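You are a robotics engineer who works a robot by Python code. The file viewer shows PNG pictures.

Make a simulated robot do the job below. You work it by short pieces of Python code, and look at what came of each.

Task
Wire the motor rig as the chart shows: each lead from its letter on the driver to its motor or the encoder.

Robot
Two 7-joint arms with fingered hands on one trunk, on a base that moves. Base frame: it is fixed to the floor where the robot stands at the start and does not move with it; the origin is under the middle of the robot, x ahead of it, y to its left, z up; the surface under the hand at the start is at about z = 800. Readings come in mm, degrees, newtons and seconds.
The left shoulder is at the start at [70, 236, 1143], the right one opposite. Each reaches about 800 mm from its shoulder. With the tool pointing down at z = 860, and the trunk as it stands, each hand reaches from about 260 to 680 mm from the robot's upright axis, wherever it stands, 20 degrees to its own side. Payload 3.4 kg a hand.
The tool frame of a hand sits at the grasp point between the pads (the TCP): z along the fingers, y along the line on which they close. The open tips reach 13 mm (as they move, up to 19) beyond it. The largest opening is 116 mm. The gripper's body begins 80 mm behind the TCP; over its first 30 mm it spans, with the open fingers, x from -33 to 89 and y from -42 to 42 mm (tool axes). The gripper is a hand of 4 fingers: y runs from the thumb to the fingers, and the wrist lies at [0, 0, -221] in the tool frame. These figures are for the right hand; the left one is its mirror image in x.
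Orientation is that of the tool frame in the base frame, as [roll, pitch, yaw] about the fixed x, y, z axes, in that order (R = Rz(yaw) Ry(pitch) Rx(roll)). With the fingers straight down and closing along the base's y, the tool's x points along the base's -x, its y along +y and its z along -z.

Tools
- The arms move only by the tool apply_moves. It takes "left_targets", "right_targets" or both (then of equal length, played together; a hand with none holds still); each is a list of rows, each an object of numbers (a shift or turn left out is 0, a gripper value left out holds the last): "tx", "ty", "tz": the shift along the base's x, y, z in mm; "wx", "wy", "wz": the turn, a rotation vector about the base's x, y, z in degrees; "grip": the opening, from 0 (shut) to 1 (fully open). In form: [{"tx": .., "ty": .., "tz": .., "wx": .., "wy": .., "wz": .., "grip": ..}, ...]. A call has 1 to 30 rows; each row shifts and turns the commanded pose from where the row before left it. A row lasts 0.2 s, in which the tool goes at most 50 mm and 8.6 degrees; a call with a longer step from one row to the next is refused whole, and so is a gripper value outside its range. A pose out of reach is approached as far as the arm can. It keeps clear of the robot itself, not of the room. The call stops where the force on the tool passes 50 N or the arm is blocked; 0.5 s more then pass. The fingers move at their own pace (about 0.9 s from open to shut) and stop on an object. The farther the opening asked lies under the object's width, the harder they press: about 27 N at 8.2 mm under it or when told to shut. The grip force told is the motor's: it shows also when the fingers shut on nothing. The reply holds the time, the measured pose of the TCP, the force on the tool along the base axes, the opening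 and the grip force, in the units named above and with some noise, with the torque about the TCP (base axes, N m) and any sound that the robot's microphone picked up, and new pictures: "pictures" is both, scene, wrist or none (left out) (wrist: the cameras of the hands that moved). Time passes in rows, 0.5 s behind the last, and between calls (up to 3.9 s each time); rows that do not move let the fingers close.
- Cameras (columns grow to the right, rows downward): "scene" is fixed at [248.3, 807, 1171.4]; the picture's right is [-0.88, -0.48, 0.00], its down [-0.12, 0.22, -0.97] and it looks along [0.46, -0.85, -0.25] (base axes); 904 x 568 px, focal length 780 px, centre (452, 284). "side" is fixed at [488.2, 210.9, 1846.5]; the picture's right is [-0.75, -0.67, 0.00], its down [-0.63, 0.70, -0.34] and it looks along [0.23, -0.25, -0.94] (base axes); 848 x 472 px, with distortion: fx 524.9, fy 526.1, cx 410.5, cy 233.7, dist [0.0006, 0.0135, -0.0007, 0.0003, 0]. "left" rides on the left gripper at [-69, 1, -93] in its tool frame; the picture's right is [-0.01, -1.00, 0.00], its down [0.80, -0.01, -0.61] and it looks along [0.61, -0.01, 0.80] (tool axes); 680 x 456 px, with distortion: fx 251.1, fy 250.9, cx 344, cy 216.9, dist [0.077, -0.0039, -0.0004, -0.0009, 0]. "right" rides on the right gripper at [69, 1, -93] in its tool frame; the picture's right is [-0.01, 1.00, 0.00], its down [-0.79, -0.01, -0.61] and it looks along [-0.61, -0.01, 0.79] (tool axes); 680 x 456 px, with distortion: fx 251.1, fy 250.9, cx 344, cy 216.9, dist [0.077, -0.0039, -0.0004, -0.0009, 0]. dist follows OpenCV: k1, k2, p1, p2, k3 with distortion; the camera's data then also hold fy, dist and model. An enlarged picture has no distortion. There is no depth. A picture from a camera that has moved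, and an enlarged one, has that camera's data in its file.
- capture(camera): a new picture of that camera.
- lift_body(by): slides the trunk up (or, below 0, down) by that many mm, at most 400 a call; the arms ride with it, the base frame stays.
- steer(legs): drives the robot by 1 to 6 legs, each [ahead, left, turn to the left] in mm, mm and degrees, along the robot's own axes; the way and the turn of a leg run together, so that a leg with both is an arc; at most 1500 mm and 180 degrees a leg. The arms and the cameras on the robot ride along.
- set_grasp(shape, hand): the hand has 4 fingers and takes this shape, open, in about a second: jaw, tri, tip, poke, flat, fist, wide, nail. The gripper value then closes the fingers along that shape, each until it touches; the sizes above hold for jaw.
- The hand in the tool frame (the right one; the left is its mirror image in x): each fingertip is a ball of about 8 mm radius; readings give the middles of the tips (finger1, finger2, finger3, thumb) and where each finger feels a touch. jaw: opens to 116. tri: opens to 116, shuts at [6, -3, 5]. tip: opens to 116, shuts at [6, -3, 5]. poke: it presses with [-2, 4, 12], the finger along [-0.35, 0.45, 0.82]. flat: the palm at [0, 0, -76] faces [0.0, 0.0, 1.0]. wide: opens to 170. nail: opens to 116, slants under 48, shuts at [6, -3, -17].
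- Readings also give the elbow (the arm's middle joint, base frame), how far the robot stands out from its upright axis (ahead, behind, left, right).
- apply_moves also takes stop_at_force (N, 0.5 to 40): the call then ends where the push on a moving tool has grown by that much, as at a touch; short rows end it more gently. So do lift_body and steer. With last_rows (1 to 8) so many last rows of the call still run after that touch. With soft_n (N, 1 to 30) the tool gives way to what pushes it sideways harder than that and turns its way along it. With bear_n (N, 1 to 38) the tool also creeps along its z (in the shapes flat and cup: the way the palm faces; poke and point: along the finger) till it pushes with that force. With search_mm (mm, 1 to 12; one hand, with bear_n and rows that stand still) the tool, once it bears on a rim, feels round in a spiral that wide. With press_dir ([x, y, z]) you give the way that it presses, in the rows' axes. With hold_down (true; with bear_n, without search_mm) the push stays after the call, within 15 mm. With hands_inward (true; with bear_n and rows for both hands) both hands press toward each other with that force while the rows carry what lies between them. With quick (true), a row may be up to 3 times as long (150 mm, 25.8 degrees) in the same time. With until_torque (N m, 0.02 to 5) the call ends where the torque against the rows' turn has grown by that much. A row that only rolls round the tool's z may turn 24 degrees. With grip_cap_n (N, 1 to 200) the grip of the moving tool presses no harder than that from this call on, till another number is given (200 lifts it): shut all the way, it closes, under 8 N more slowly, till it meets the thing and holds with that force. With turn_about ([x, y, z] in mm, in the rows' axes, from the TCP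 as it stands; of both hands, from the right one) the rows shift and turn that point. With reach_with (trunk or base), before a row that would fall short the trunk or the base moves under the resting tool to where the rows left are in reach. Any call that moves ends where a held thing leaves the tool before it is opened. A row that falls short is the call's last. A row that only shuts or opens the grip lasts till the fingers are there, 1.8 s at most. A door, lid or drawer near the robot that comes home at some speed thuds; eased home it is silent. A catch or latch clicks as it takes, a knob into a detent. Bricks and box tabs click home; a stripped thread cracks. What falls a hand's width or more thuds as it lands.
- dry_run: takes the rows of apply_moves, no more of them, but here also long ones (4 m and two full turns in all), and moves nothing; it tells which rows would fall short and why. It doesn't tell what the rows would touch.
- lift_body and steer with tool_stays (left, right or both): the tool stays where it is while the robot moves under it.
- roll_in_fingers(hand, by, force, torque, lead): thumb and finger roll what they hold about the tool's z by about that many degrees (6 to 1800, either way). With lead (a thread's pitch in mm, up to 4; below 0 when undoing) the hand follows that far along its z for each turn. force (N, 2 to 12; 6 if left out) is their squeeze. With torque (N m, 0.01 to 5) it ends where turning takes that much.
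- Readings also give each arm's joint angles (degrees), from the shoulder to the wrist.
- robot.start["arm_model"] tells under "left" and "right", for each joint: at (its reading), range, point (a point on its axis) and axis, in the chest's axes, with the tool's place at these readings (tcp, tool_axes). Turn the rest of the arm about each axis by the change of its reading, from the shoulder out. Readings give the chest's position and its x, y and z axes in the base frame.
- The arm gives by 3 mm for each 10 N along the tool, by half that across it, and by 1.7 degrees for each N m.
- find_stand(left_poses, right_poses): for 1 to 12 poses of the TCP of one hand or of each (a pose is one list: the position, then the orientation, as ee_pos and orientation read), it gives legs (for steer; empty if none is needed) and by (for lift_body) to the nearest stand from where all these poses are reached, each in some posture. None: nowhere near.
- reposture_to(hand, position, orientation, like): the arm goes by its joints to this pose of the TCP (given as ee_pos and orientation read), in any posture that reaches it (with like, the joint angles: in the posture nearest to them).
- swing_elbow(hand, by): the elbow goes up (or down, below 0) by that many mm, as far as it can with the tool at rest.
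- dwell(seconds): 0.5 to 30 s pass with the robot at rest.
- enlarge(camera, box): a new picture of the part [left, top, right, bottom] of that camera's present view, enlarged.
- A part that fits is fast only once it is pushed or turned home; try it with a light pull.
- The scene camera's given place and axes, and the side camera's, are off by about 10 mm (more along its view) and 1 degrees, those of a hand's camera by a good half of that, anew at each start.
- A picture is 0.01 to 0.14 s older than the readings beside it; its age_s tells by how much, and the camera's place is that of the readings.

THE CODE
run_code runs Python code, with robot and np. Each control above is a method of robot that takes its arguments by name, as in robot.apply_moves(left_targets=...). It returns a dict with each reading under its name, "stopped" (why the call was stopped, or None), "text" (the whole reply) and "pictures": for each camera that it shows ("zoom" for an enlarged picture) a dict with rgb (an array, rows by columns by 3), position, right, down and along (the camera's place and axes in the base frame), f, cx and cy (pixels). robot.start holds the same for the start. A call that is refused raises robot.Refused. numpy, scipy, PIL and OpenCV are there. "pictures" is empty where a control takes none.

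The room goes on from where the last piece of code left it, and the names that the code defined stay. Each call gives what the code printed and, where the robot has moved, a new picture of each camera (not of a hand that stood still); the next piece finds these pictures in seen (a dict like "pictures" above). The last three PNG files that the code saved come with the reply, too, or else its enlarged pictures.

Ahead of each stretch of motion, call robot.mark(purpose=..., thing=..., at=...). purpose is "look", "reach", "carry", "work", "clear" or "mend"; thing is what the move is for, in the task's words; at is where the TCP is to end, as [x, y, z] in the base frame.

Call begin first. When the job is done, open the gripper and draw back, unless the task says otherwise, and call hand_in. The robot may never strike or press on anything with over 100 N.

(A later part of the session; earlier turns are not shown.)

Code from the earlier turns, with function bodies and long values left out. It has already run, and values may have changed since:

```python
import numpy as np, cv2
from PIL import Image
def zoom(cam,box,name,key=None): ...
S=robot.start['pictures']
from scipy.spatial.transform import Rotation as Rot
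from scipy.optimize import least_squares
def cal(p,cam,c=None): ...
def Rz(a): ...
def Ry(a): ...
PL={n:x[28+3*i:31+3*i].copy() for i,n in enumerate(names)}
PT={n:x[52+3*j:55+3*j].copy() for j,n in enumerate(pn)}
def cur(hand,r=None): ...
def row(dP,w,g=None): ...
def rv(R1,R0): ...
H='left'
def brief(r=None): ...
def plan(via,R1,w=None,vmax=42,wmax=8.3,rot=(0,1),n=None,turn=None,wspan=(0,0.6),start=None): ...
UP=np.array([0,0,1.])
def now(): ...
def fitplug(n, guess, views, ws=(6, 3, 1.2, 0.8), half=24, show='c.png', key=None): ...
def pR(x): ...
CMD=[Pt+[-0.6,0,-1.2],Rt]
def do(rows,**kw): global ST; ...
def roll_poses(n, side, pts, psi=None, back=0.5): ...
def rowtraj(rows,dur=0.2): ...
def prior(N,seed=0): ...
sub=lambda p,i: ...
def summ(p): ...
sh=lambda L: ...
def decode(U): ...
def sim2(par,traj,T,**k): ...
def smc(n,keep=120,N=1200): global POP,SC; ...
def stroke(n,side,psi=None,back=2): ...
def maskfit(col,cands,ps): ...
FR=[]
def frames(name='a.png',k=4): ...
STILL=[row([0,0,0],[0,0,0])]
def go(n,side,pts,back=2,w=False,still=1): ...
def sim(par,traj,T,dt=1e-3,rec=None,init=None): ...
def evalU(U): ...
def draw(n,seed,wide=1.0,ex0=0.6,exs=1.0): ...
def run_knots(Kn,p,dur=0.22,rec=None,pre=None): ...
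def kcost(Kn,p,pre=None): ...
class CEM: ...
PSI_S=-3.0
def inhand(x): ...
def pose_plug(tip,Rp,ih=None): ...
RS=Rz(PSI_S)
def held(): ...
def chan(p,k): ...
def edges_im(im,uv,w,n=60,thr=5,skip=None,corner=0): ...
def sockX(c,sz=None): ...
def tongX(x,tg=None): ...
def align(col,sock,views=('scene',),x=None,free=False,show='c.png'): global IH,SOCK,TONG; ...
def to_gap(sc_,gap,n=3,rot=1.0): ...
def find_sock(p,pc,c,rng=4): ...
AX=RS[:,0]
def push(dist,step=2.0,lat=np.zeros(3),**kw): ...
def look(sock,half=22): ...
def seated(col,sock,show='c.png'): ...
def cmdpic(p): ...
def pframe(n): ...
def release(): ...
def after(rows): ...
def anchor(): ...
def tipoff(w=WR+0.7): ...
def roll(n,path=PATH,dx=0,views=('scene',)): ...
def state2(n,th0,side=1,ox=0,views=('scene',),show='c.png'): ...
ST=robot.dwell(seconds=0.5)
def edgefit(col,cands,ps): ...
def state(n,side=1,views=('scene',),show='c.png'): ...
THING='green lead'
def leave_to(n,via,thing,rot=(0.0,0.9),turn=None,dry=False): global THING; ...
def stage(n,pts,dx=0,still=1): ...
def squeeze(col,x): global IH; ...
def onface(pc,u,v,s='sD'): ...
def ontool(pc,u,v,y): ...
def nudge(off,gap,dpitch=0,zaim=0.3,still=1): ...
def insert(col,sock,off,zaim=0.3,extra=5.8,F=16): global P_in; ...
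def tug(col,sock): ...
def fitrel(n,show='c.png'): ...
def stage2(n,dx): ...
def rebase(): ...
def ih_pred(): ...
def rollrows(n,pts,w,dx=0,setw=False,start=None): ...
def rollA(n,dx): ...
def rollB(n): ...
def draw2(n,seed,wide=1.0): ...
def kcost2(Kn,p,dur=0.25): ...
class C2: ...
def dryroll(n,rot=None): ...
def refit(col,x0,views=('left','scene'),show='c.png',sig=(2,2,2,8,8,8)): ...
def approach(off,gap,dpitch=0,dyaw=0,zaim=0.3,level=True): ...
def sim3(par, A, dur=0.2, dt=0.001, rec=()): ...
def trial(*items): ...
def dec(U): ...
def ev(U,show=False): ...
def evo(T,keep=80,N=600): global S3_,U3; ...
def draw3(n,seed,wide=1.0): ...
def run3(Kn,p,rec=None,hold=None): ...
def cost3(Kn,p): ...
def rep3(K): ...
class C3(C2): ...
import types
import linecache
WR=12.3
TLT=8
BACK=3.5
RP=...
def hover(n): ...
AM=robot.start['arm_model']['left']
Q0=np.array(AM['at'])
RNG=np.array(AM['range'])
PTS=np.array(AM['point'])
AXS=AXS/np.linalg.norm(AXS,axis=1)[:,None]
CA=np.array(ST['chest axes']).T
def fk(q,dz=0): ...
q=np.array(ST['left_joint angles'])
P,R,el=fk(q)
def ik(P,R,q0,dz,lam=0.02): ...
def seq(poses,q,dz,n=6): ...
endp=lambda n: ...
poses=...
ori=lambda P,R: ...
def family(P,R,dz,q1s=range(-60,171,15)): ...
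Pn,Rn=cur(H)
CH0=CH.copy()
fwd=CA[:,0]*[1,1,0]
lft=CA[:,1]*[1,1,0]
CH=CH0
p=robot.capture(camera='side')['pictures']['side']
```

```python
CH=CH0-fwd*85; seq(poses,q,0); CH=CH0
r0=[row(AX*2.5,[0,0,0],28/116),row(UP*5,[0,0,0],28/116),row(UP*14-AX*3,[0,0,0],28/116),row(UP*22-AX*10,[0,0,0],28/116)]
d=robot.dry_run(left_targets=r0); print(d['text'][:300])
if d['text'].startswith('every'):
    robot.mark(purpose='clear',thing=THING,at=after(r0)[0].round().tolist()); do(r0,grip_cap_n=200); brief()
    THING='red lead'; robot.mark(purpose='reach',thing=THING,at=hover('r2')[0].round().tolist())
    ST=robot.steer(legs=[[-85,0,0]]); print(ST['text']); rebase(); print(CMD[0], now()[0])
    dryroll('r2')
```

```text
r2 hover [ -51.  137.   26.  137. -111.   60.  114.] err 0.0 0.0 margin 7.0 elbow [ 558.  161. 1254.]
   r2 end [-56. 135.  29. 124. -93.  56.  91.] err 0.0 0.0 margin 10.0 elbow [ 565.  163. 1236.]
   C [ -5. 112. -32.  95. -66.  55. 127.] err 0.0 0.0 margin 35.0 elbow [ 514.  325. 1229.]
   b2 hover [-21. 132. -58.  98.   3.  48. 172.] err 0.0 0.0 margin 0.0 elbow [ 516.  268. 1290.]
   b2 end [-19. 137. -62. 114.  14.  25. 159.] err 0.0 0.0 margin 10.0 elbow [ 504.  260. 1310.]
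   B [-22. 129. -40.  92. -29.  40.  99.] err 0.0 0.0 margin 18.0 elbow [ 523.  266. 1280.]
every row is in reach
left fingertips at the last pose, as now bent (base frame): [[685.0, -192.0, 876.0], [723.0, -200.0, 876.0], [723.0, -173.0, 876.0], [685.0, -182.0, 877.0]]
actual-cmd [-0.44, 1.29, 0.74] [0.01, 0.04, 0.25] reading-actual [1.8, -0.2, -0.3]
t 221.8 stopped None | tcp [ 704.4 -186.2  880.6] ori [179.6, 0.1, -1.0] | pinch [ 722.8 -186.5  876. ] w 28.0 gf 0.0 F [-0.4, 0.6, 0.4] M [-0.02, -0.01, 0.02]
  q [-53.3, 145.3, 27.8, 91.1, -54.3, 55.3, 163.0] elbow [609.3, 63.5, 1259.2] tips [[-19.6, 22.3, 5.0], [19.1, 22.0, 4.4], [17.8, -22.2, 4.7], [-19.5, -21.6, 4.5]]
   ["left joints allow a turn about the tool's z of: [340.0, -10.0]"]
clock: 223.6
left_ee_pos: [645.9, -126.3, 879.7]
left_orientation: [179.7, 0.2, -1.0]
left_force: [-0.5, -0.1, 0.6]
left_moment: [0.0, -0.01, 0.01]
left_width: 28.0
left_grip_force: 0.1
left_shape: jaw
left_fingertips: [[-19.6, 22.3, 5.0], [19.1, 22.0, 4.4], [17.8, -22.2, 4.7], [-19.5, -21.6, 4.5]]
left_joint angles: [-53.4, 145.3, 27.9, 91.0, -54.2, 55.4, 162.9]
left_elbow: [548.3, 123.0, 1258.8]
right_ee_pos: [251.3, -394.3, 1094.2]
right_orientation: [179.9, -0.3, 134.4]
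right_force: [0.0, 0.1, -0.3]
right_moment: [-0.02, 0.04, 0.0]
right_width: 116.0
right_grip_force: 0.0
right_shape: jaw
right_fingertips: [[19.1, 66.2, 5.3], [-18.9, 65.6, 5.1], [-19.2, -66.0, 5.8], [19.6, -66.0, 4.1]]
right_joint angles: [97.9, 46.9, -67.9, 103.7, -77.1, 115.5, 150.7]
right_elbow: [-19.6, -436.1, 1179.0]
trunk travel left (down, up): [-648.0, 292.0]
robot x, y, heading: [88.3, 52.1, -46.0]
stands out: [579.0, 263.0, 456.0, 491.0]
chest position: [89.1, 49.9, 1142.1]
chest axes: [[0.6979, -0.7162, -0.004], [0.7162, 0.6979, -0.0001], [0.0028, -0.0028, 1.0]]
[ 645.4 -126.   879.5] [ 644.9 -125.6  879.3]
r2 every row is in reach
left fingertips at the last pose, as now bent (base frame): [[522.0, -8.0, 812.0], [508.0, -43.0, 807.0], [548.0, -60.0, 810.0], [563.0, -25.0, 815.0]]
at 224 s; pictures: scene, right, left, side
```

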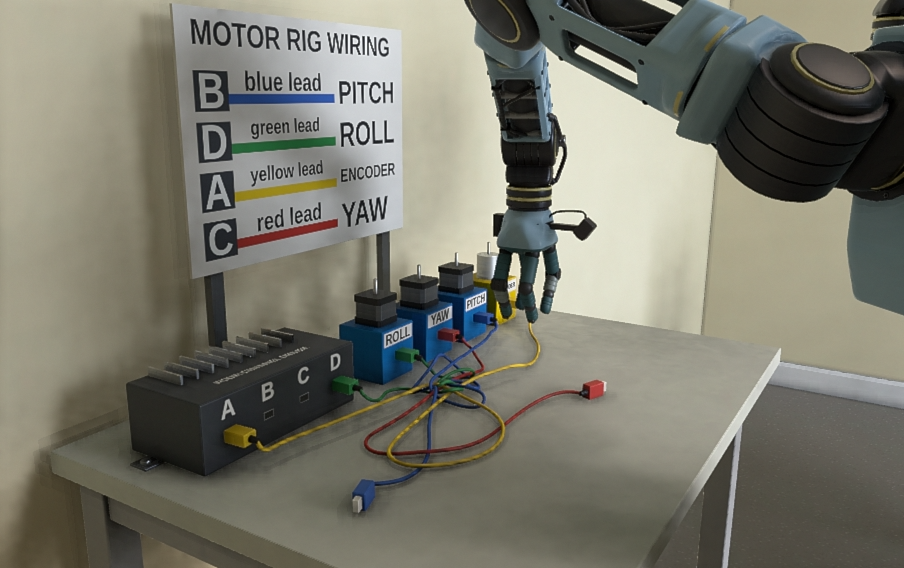

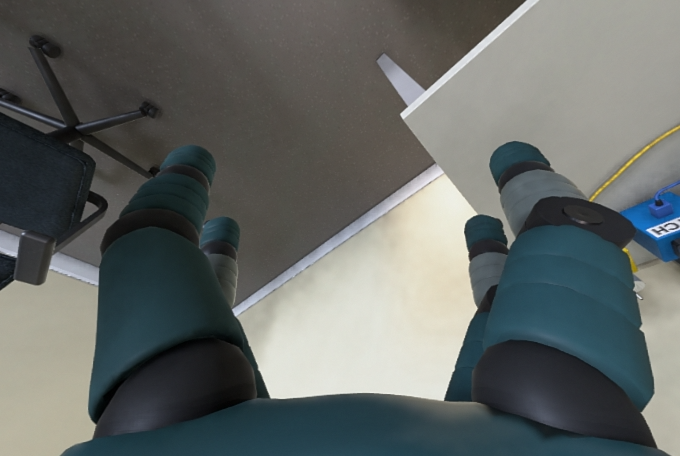

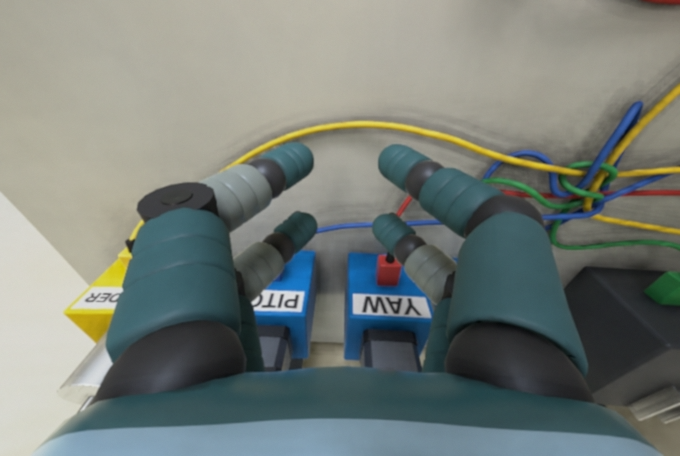

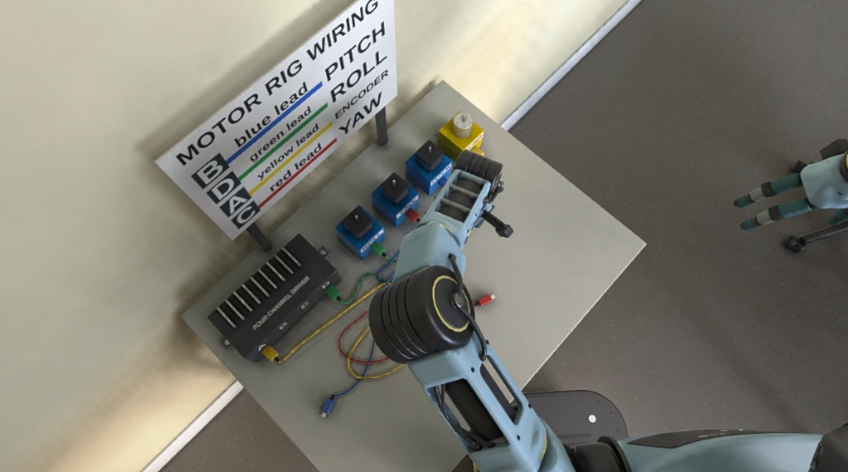

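```python
fitplug('r2',PL['r2'],['scene','side'],show=None)
P,R=hover('r2'); S=CMD[0].copy()
r1=plan([(S+P)/2+[0,0,16],P+[6,-4,20],P],R,start=CMD,rot=(0,0.9))
for q_ in r1: q_['grip']=(WR+0.7)/116
d=robot.dry_run(left_targets=r1); print(len(r1),d['text'][:300])
if d['text'].startswith('every'):
    robot.mark(purpose='reach',thing=THING,at=P.round().tolist()); do(r1+STILL); brief()
    print(anchor()); fitrel('r2'); TO=tipoff(WR+.7); print(TO)
    print(robot.dry_run(left_targets=rollrows('r2',RP,WR,dx=0.2))['text'])
```

```text
Traceback (most recent call last):
  File "code172", line 1, in <module>
    fitplug('r2',PL['r2'],['scene','side'],show=None)
    ~~~~~~~^^^^^^^^^^^^^^^^^^^^^^^^^^^^^^^^^^^^^^^^^^
  File "code25", line 10, in fitplug
    pc=cal(p,c); r=mmpx(pc,plugX(n).mean(0)); ob.append((n,c,p,edges(p,pc,plugX(n),COL[n[0]],w*r),r,pc))
                                                               ~~~~~^^^^^^^^^^^^^^^^^^^^^^^^^^^^^
  File "code14", line 20, in edges
    im=colness(p,col); V=map_coordinates(im,[Q[...,1]-.5,Q[...,0]-.5],order=1,mode='nearest')
  File "code14", line 11, in colness
    c=(lab[...,1]*CH[col][0]+lab[...,2]*CH[col][1])/(lab[...,0]+25)*80
                  ~~^^^^^
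IndexError: only integers, slices (`:`), ellipsis (`...`), numpy.newaxis (`None`) and integer or boolean arrays are valid indices
at 224 s; pictures: 1168_zoom.png, 1170_zoom.png
```

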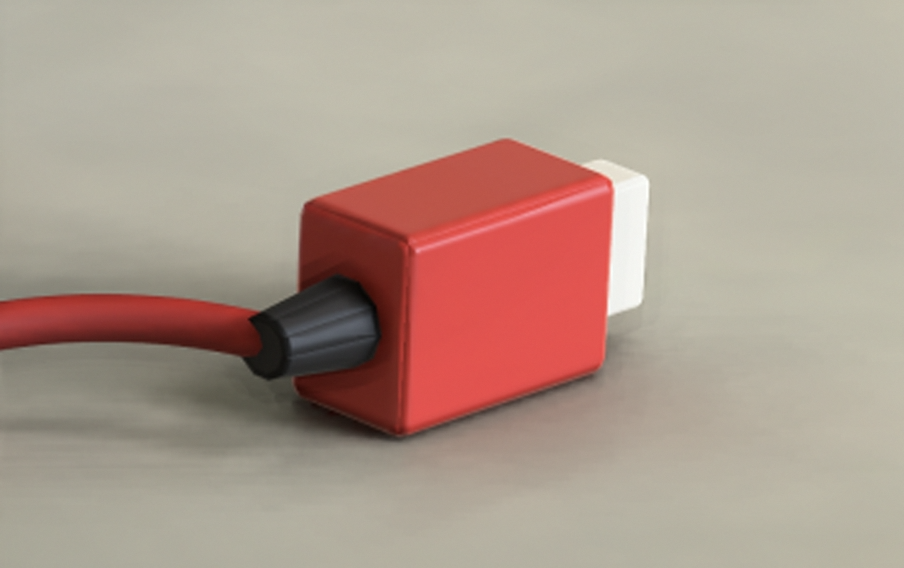

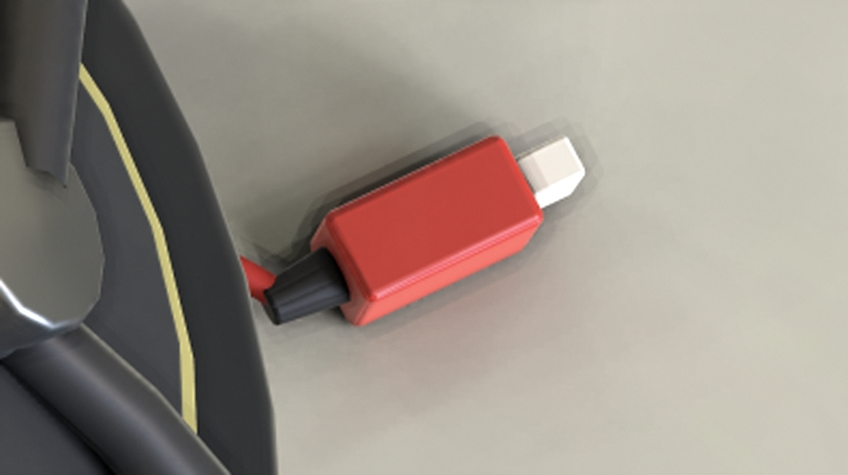

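```python
import re
ks=sorted([k for k in linecache.cache if k.startswith('code')],key=lambda s:int(s[4:]))
CHEST=np.array(ST['chest position'])
CH={'red':(0.86,0.5),'green':(-0.85,0.52),'blue':(0.2,-0.98),'yellow':(0.0,1.0),'teal':(-0.8,-0.6)}
def allnames(c):
    s=set(c.co_names)
    for k in c.co_consts:
        if isinstance(k,types.CodeType): s|=allnames(k)
    return s
for k,v in list(globals().items()):
    if isinstance(v,types.FunctionType) and v.__code__.co_filename.startswith('code'):
        u=allnames(v.__code__)&{'AM','PTS','fk','ik','poses','names','CH','q','ks','el','Q0','CA','seq','ori'}
        if u: print(k,v.__code__.co_filename,u)
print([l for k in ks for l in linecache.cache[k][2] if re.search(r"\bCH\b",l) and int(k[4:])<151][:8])
def fk(q,dz=0):
    R=np.eye(3); t=np.zeros(3); el=None
    for i in range(7):
        Ri=Rot.from_rotvec(AXS[i]*np.radians(q[i]-Q0[i])).as_matrix(); t=t+R@(PTS[i]-Ri@PTS[i]); R=R@Ri
        if i==3: el=R@PTS[3]+t
    f=lambda p:CHEST+[0,0,dz]+CA@p
    return f(R@np.array(AM['tcp'])+t),CA@R@np.array(AM['tool_axes']).T,f(el)
fitplug('r2',PL['r2'],['scene','side'],show='a.png')
```

```text
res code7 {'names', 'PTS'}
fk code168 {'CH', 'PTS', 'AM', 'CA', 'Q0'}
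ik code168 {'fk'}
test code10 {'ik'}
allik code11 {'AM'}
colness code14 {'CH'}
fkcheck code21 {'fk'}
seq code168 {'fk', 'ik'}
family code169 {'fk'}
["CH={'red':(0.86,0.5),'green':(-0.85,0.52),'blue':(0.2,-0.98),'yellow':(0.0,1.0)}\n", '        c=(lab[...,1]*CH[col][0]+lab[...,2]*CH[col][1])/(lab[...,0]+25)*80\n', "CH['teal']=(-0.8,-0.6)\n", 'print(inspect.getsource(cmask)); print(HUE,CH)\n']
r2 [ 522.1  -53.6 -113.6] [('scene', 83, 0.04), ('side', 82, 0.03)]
at 224 s; pictures: a.png
```

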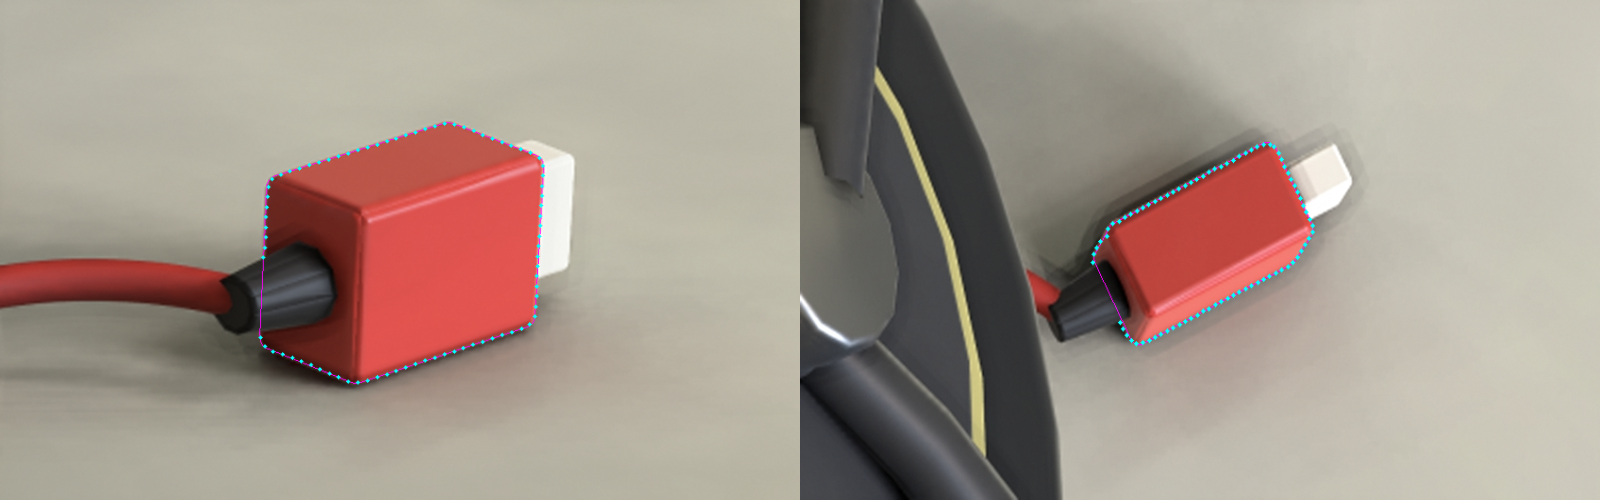

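```python
P,R=hover('r2'); S=CMD[0].copy()
r1=plan([(S+P)/2+[0,0,16],P+[6,-4,20],P],R,start=CMD,rot=(0,0.9))
for q_ in r1: q_['grip']=(WR+0.7)/116
d=robot.dry_run(left_targets=r1); print(len(r1),d['text'][:300])
if d['text'].startswith('every'):
    robot.mark(purpose='reach',thing=THING,at=P.round().tolist()); do(r1+STILL); brief()
    print(anchor()); fitrel('r2'); TO=tipoff(WR+.7); print(TO)
    print(robot.dry_run(left_targets=rollrows('r2',RP,WR,dx=0.2))['text'])
```

```text
17 every row is in reach
left fingertips at the last pose, as now bent (base frame): [[508.0, -1.0, 826.0], [494.0, -37.0, 822.0], [533.0, -53.0, 835.0], [547.0, -18.0, 839.0]]
actual-cmd [-1.43, 2.14, 0.25] [0.14, 0.13, -0.21] reading-actual [1.9, -0.4, -1.0]
t 227.4 stopped None | tcp [520.7 -27.4 833.7] ori [-163.4, 7.8, -111.5] | pinch [515.3 -44.7 827. ] w 12.8 gf 0.0 F [0.6, -0.3, 0.6] M [-0.01, 0.02, -0.04]
  q [-50.9, 135.4, 26.6, 138.2, -111.8, 61.0, 112.9] elbow [556.2, 170.7, 1251.6] tips [[-19.7, 13.4, 5.1], [18.4, 14.0, 4.9], [19.2, -14.0, 3.9], [-19.4, -14.1, 5.2]]
   ["left joints allow a turn about the tool's z of: [290.0, -60.0]"]
[-0.5  1.9 -0.2]
coarse [1.3 0.5]
r2 [523.31, -53.78, -113.5, -0.14] moved [-0.2, -0.7, 3.1, -0.1] 63 edges, res 0.03
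[-0.39, 0.08]
every row is in reach
left fingertips at the last pose, as now bent (base frame): [[532.0, -13.0, 812.0], [517.0, -47.0, 808.0], [543.0, -58.0, 810.0], [558.0, -24.0, 814.0]]
at 227 s; pictures: scene, left, side, c.png
```

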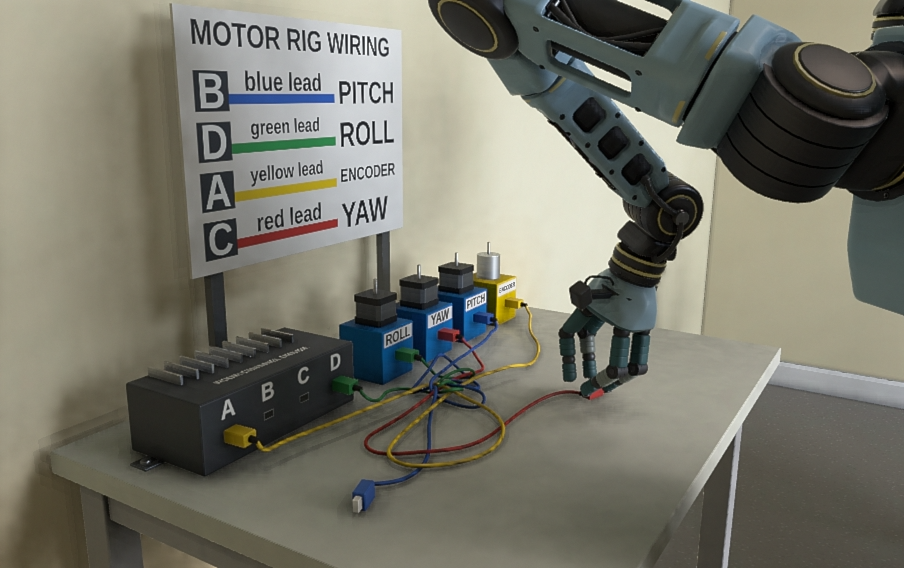

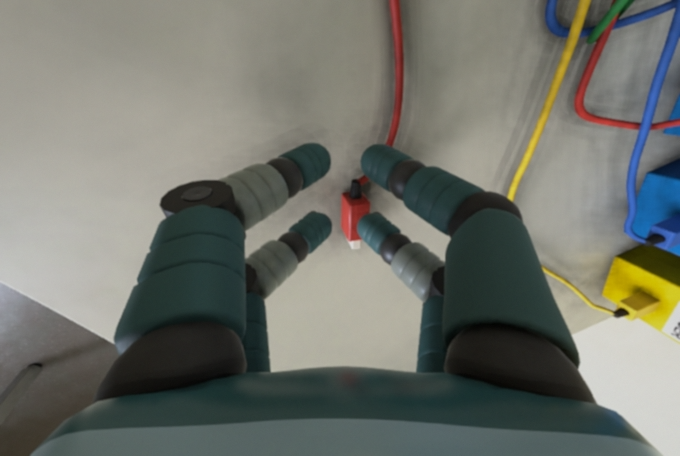

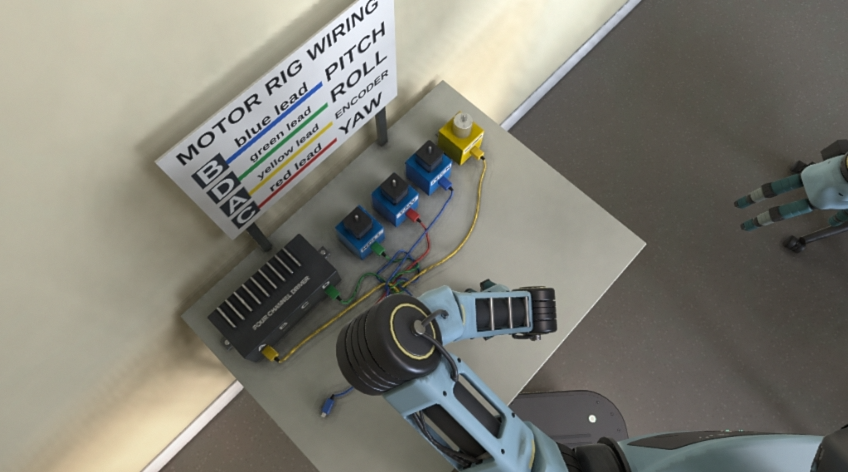

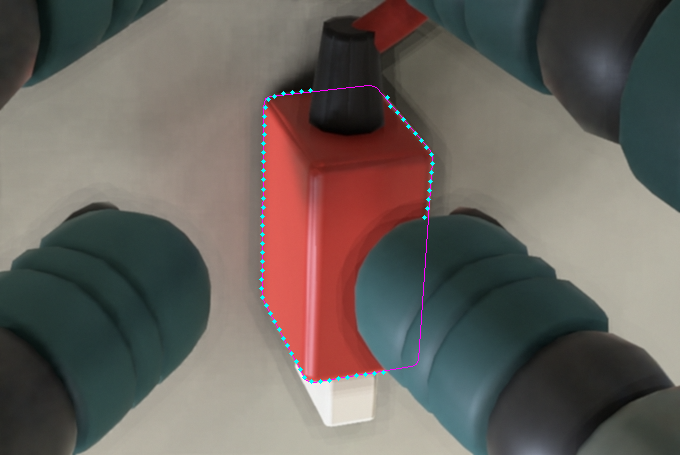

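```python
FR.clear(); robot.mark(purpose='reach',thing=THING,at=roll_poses('r2',1,[(14.9,7,3.9,WR,TLT)],back=BACK)[0][0].round().tolist())
do(rollrows('r2',RP,WR,dx=0.1)+STILL); brief(); th,O,A,x=state('r2',show='a.png'); print(x)
if 74<th<100:
    x=squeeze('red',x)
    x=refit('red',x); IH=inhand(x); print(IH[0],rv(IH[1],np.diag([1,-1,-1.])))
```

```text
actual-cmd [-1.77, -0.07, 2.2] [-0.29, 0.3, 0.07] reading-actual [-0.1, -0.3, -0.2]
t 229.7 stopped None | tcp [535.8 -36.8 817.2] ori [-176.3, 7.7, -112.9] | pinch [528.9 -53.  809.8] w 12.7 gf 0.0 F [0.4, 1.0, 6.8] M [-0.07, 0.16, -0.05]
  q [-55.2, 134.2, 28.9, 124.4, -92.4, 56.7, 90.2] elbow [563.7, 166.7, 1234.8] tips [[-19.7, 13.4, 5.1], [18.1, 16.1, 4.8], [18.9, -15.3, 5.1], [-19.4, -14.1, 5.2]]
   ['left_touch: [-, [21.5, 15.2, 11.2], [18.7, -9.4, 5.7], -]', "left joints allow a turn about the tool's z of: [260.0, -80.0]"]
plug [ 527.7  -55.   810.3 -117.7    6.     6.9] shift [-0.3  0.8] [('left', 83), ('scene', 15)]
  theta 83 O [-9.8  1.3] A [14.1  9.2] u 5.0 dn 7.2 B [-17.3   7.6] C1 [-11.3  14. ] F lat -0.0 z 6.8 inst -0.0,6.8 touch [[8.2, 8.3], [-16.0, 0.9]] gf 0.0 tipsy [13.4, 16.1, -15.3, -14.1]
[ 527.7  -55.   810.3 -117.7    6.     6.9]
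actual-cmd [-1.89, -0.37, 2.12] [-0.13, 0.25, 0.05] reading-actual [0.9, 1.3, -0.8]
t 231.3 stopped None | tcp [536.7 -35.5 816.5] ori [-176.3, 7.7, -112.9] | pinch [528.7 -52.3 809.7] w 4.9 gf 20.0 F [-0.9, 0.5, 3.1] M [-0.06, 0.06, -0.01]
  q [-55.3, 134.3, 28.9, 124.4, -92.5, 56.6, 90.5] elbow [563.7, 166.7, 1234.8] tips [[-19.4, 4.8, 3.8], [19.4, 14.5, 3.9], [19.3, -12.4, 4.5], [-19.6, -4.2, 2.8]]
   ['left_mean force: [-0.15, 0.85, 4.57]', 'left_touch: [-, [18.9, 10.1, 5.2], [18.3, -10.4, 4.7], -]', "left joints allow a turn about the tool's z of: [260.0, -80.0]"]
plug [ 527.   -55.6  810.6 -116.5    7.     4.5] shift [1.  0.7] [('left', 78), ('scene', 20)]
[21.4  1.   3.8] [1.2 1.1 3.4]
plug [ 527.2  -55.3  811.2 -116.5    8.2    4.5] shift [0.1 0.8] [('left', 77), ('scene', 14)]
[21.   1.   3.2] [ 1.3 -0.2  3.5]
at 231 s; pictures: scene, left, side, a.png, c.png
```

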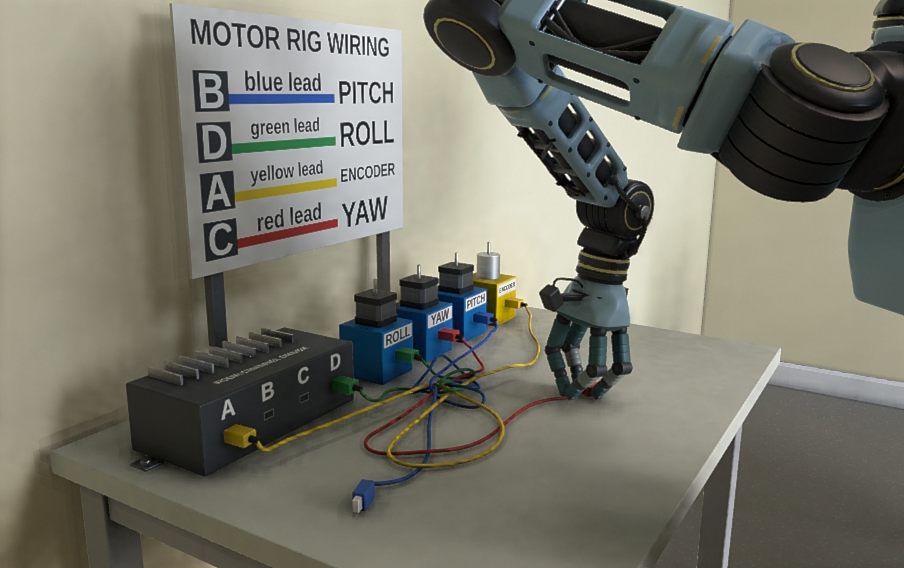

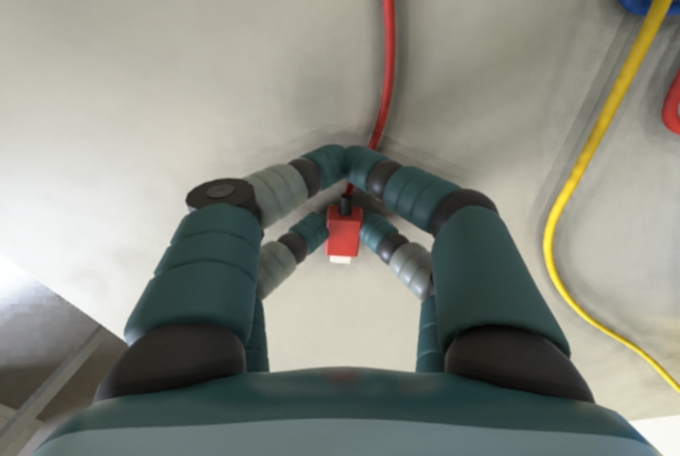

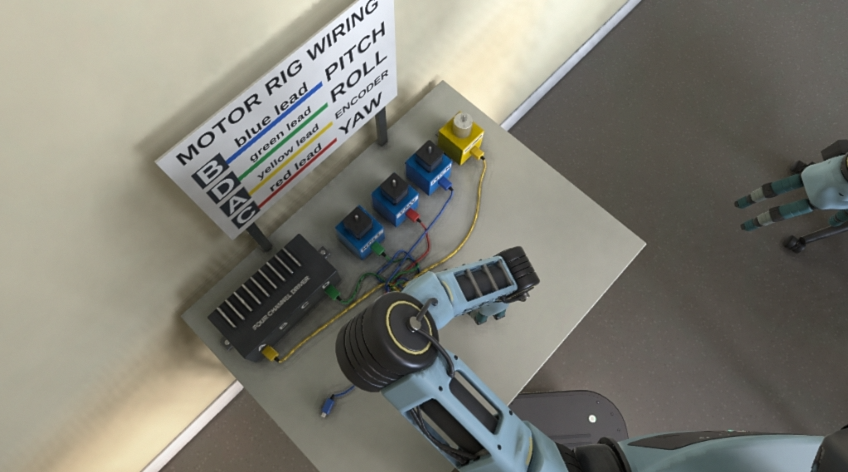

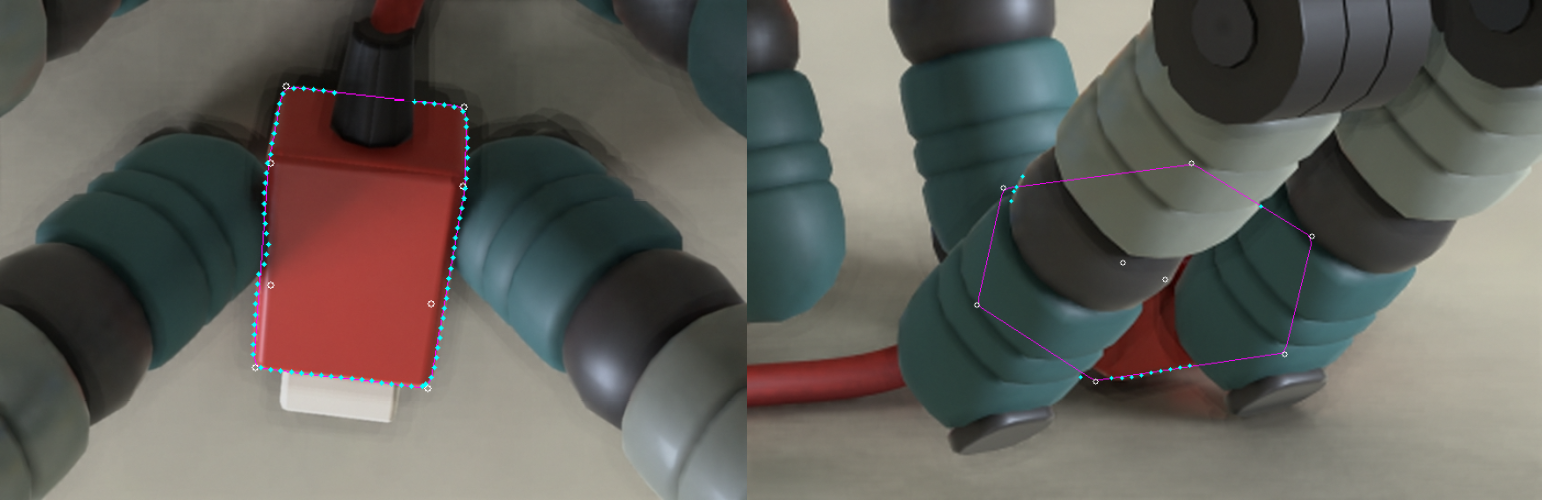

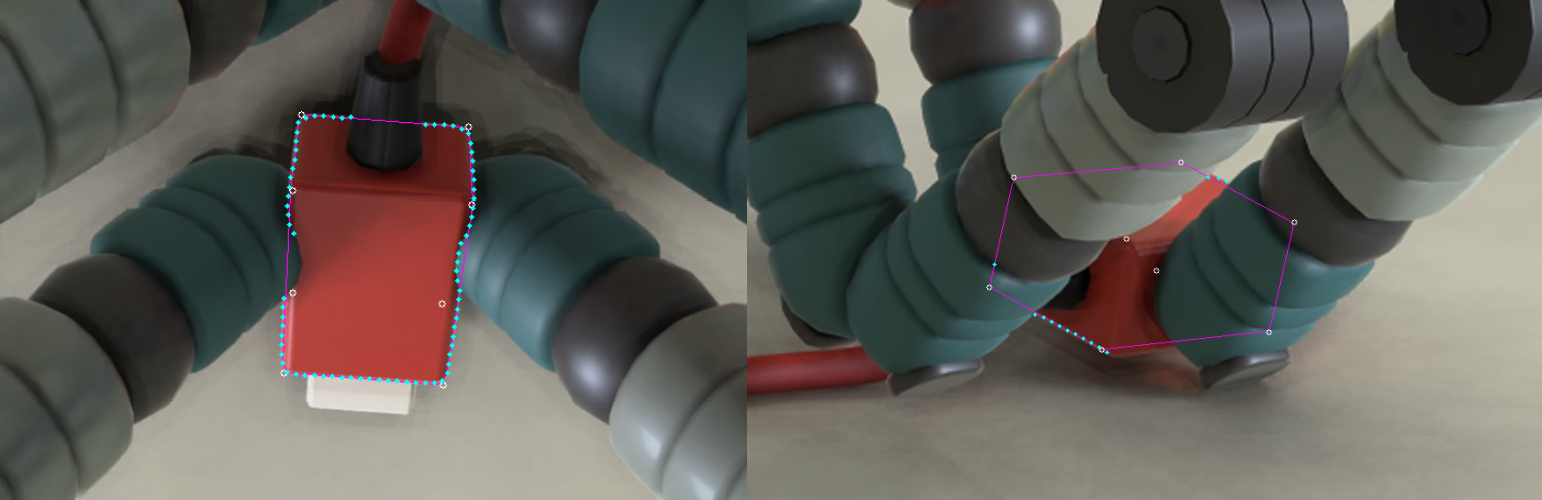

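```python
IHp=(IH[0]+[0.5,-0.2,0.6],Rot.from_rotvec(np.radians([0.7,0.4,3.0])).as_matrix()@np.diag([1,-1,-1.]))
PA,RA_=pose_plug(PT['sC']-AX*15,Rz(PSI_S-1.5)@Ry(-1.5),IHp); P0=CMD[0].copy(); print(PA)
via=[P0+[3,4,26],P0+[35,50,56],[630,110,874],PA+[-34,-16,16],PA]
rowsA=plan(via,RA_,start=CMD,rot=(0.06,0.85),vmax=36); print(len(rowsA)); d=robot.dry_run(left_targets=rowsA); print(d['text'][:400])
if d['text'].startswith('every'):
    robot.mark(purpose='carry',thing=THING,at=PA.round().tolist()); do(rowsA+STILL*2); brief()
    x=refit('red',held(),show=None); IH=inhand(x); print(IH[0],rv(IH[1],np.diag([1,-1,-1.])))
    a=zoom('scene',[210,300,560,520],'a.png')
    x,sc_,off=align('red','sC')
```

```text
[714.4 192.8 838.2]
19
every row is in reach
left fingertips at the last pose, as now bent (base frame): [[694.0, 189.0, 834.0], [732.0, 179.0, 835.0], [733.0, 206.0, 835.0], [695.0, 198.0, 835.0]]
actual-cmd [-1.54, 0.89, -0.72] [-0.03, 0.13, -0.07] reading-actual [0.9, 0.4, -0.0]
t 235.6 stopped None | tcp [713.7 194.1 837.4] ori [179.1, -0.9, -1.6] | pinch [733.1 192.4 833.5] w 4.6 gf 19.7 F [0.6, -0.4, -0.4] M [0.03, 0.01, -0.01]
  q [11.3, 110.9, -44.1, 101.3, -72.7, 54.9, 129.9] elbow [494.2, 346.7, 1219.9] tips [[-19.4, 4.8, 3.8], [19.4, 14.5, 3.9], [19.3, -12.4, 4.5], [-19.6, -4.2, 2.8]]
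   ['left_mean force: [0.5, 0.16, -0.57]', 'left_touch: [-, [19.6, 10.0, 4.3], [17.5, -7.5, 3.8], -]', "left joints allow a turn about the tool's z of: [300.0, -90.0]"]
plug [734.1 192.  834.2  -3.6  -2.2  -1.4] shift [ 0.5 -0.1] [('left', 73), ('scene', 24)]
[21.2  1.   3.6] [-0.7  1.2  2.1]
plug [734.2 192.1 834.4  -3.5  -3.   -0.7] socket [771.8 188.8 835.3] tip-socket [-16.84, 1.1, 0.16] shift [0.2 0.2] n [[72, 27, 55], [23, 5, 29]] sc [24, 14] sizes [13.15, 7.12, 8.11, 12.03, 5.84]
at 236 s; pictures: scene, left, side, a.png, c.png
```

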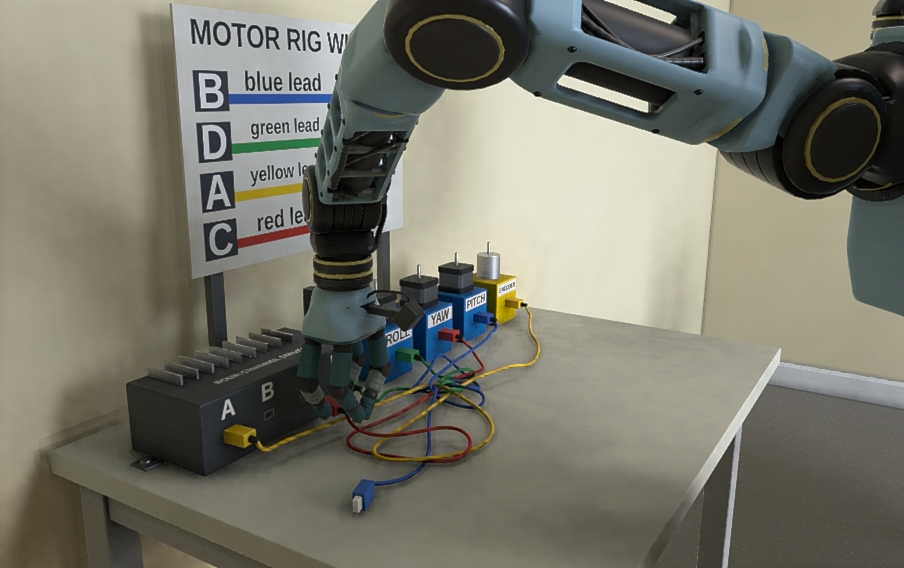

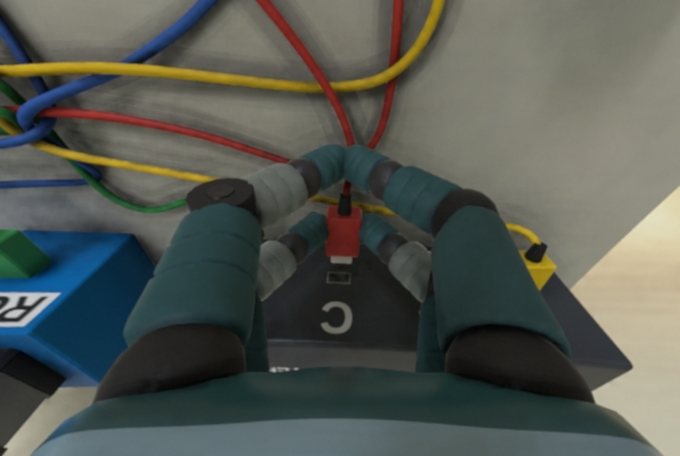

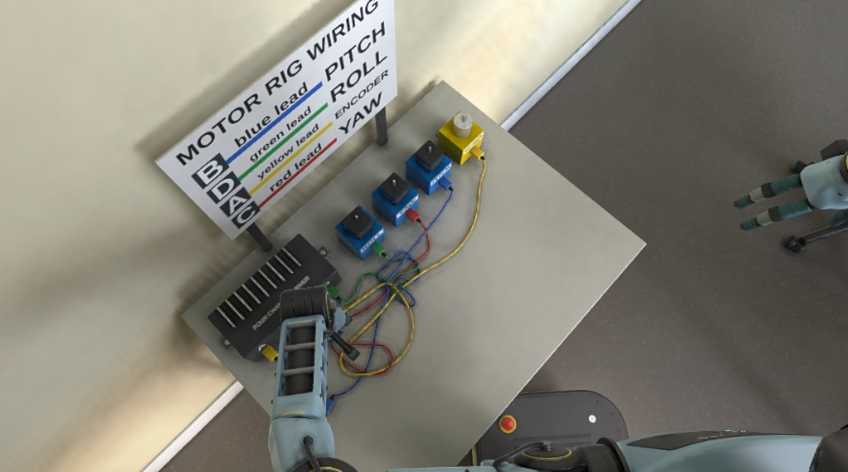

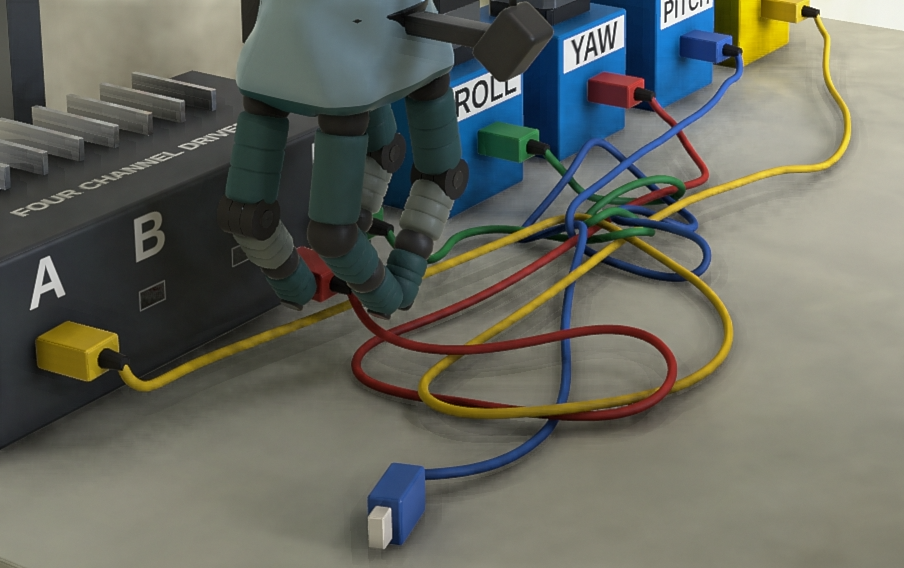

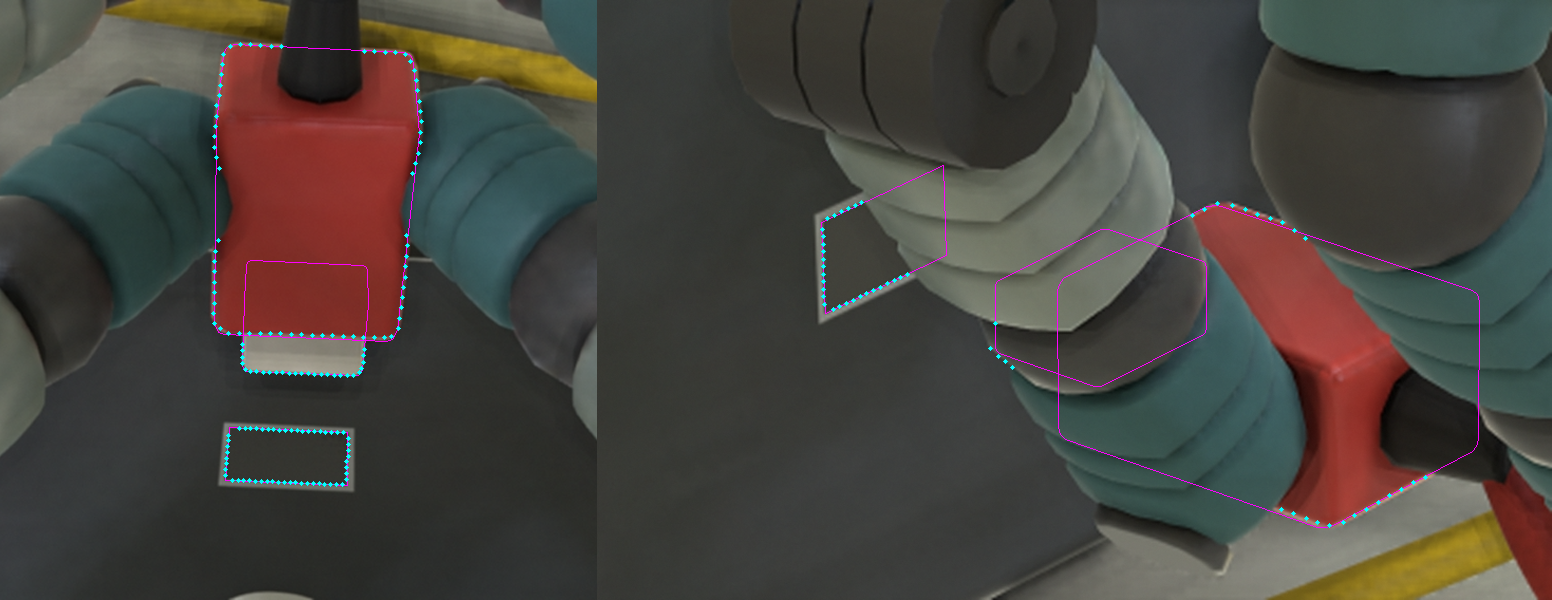

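```python
approach(off,3.2,dpitch=-2.0,dyaw=-1.2,zaim=0.2)
x,sc_,off=align('red','sC',show='a.png')
if abs(off[1])<0.6 and abs(off[2]-0.2)<0.55: d=insert('red','sC',off,zaim=0.2)
```

```text
actual-cmd [-0.89, 0.6, 2.25] [-0.25, 0.28, -0.05] reading-actual [0.9, -0.9, 0.1]
t 236.7 stopped None | tcp [728.  191.1 841.3] ori [179.8, 0.2, -2.1] | pinch [747.3 189.3 837. ] w 4.6 gf 20.8 F [1.4, 0.2, -1.0] M [0.04, 0.01, 0.0]
  q [9.7, 106.8, -39.2, 95.9, -74.0, 60.4, 127.9] elbow [503.6, 347.9, 1205.3] tips [[-19.4, 4.8, 3.8], [19.4, 14.5, 3.9], [19.3, -12.4, 4.5], [-19.6, -4.2, 2.8]]
   ['left_mean force: [0.32, 0.23, 0.04]', 'left_touch: [-, [19.1, 9.8, 4.6], [17.9, -7.6, 4.4], -]', "left joints allow a turn about the tool's z of: [300.0, -90.0]"]
plug [748.7 190.2 837.1  -3.9  -2.3   0.3] socket [771.3 187.9 836.1] tip-socket [-1.8, 0.85, 1.88] shift [-1.   1.1] n [[74, 26, 24], [24, 2, 24]] sc [8, 7] sizes [13.15, 7.12, 8.11, 12.03, 5.84]
at 237 s; pictures: scene, left, side, a.png
```

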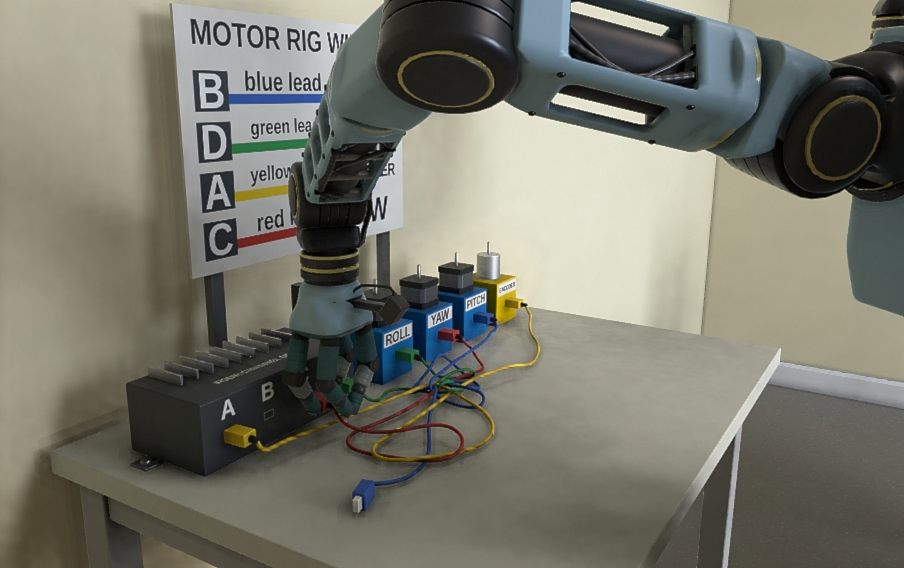

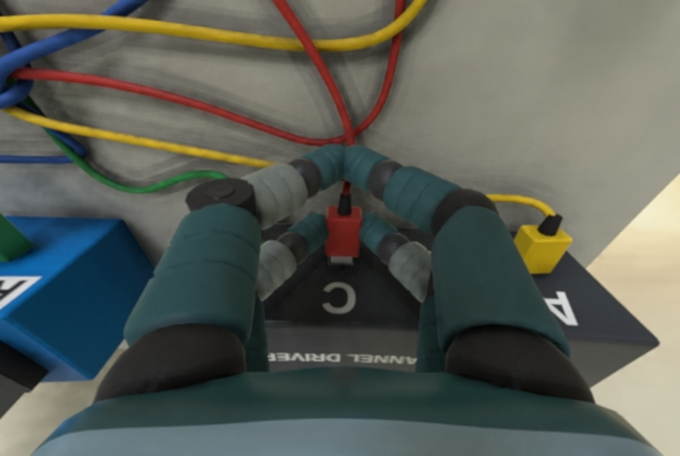

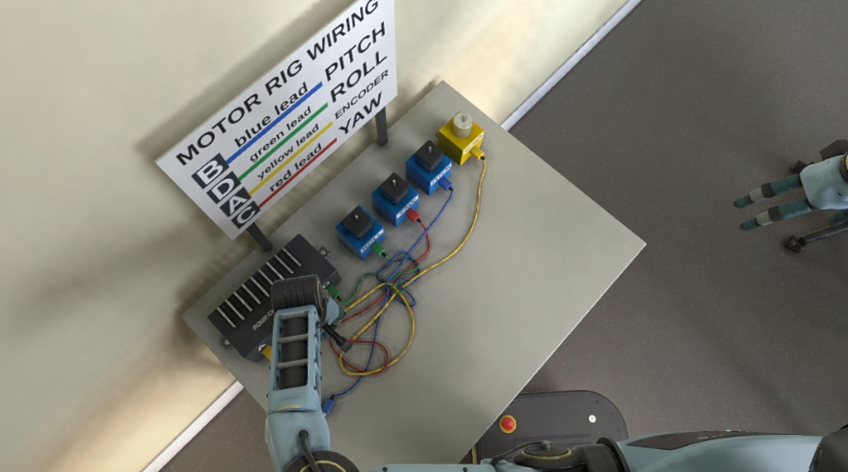

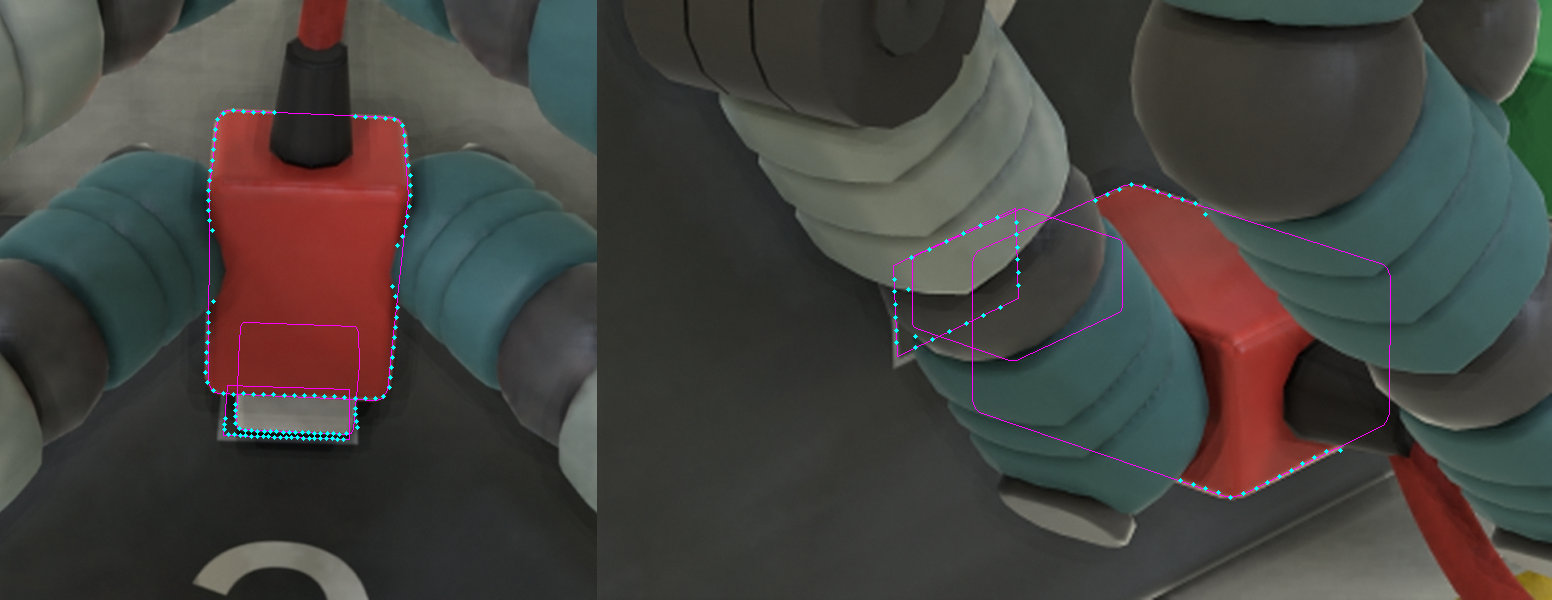

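```python
do([row(-RS@((off-[0,0,0.25])*[0,1,1]),[0,0,0])]+STILL)
x,sc_,off=align('red','sC',show='a.png')
if abs(off[1])<0.6 and abs(off[2]-0.2)<0.55: d=insert('red','sC',off,zaim=0.2)
```

```text
actual-cmd [-1.32, 2.59, 0.03] [-0.07, 0.15, 0.07] reading-actual [2.3, -1.6, -0.6]
plug [748.5 191.4 833.1  -3.9  -3.    0.3] socket [769.4 190.1 835.6] tip-socket [-0.05, -0.09, -1.43] shift [-1.1 -0.5] n [[74, 27, 8], [15, 9, 24]] sc [14, 6] sizes [13.15, 7.12, 8.11, 12.03, 5.84]
at 238 s; pictures: scene, side, a.png
```

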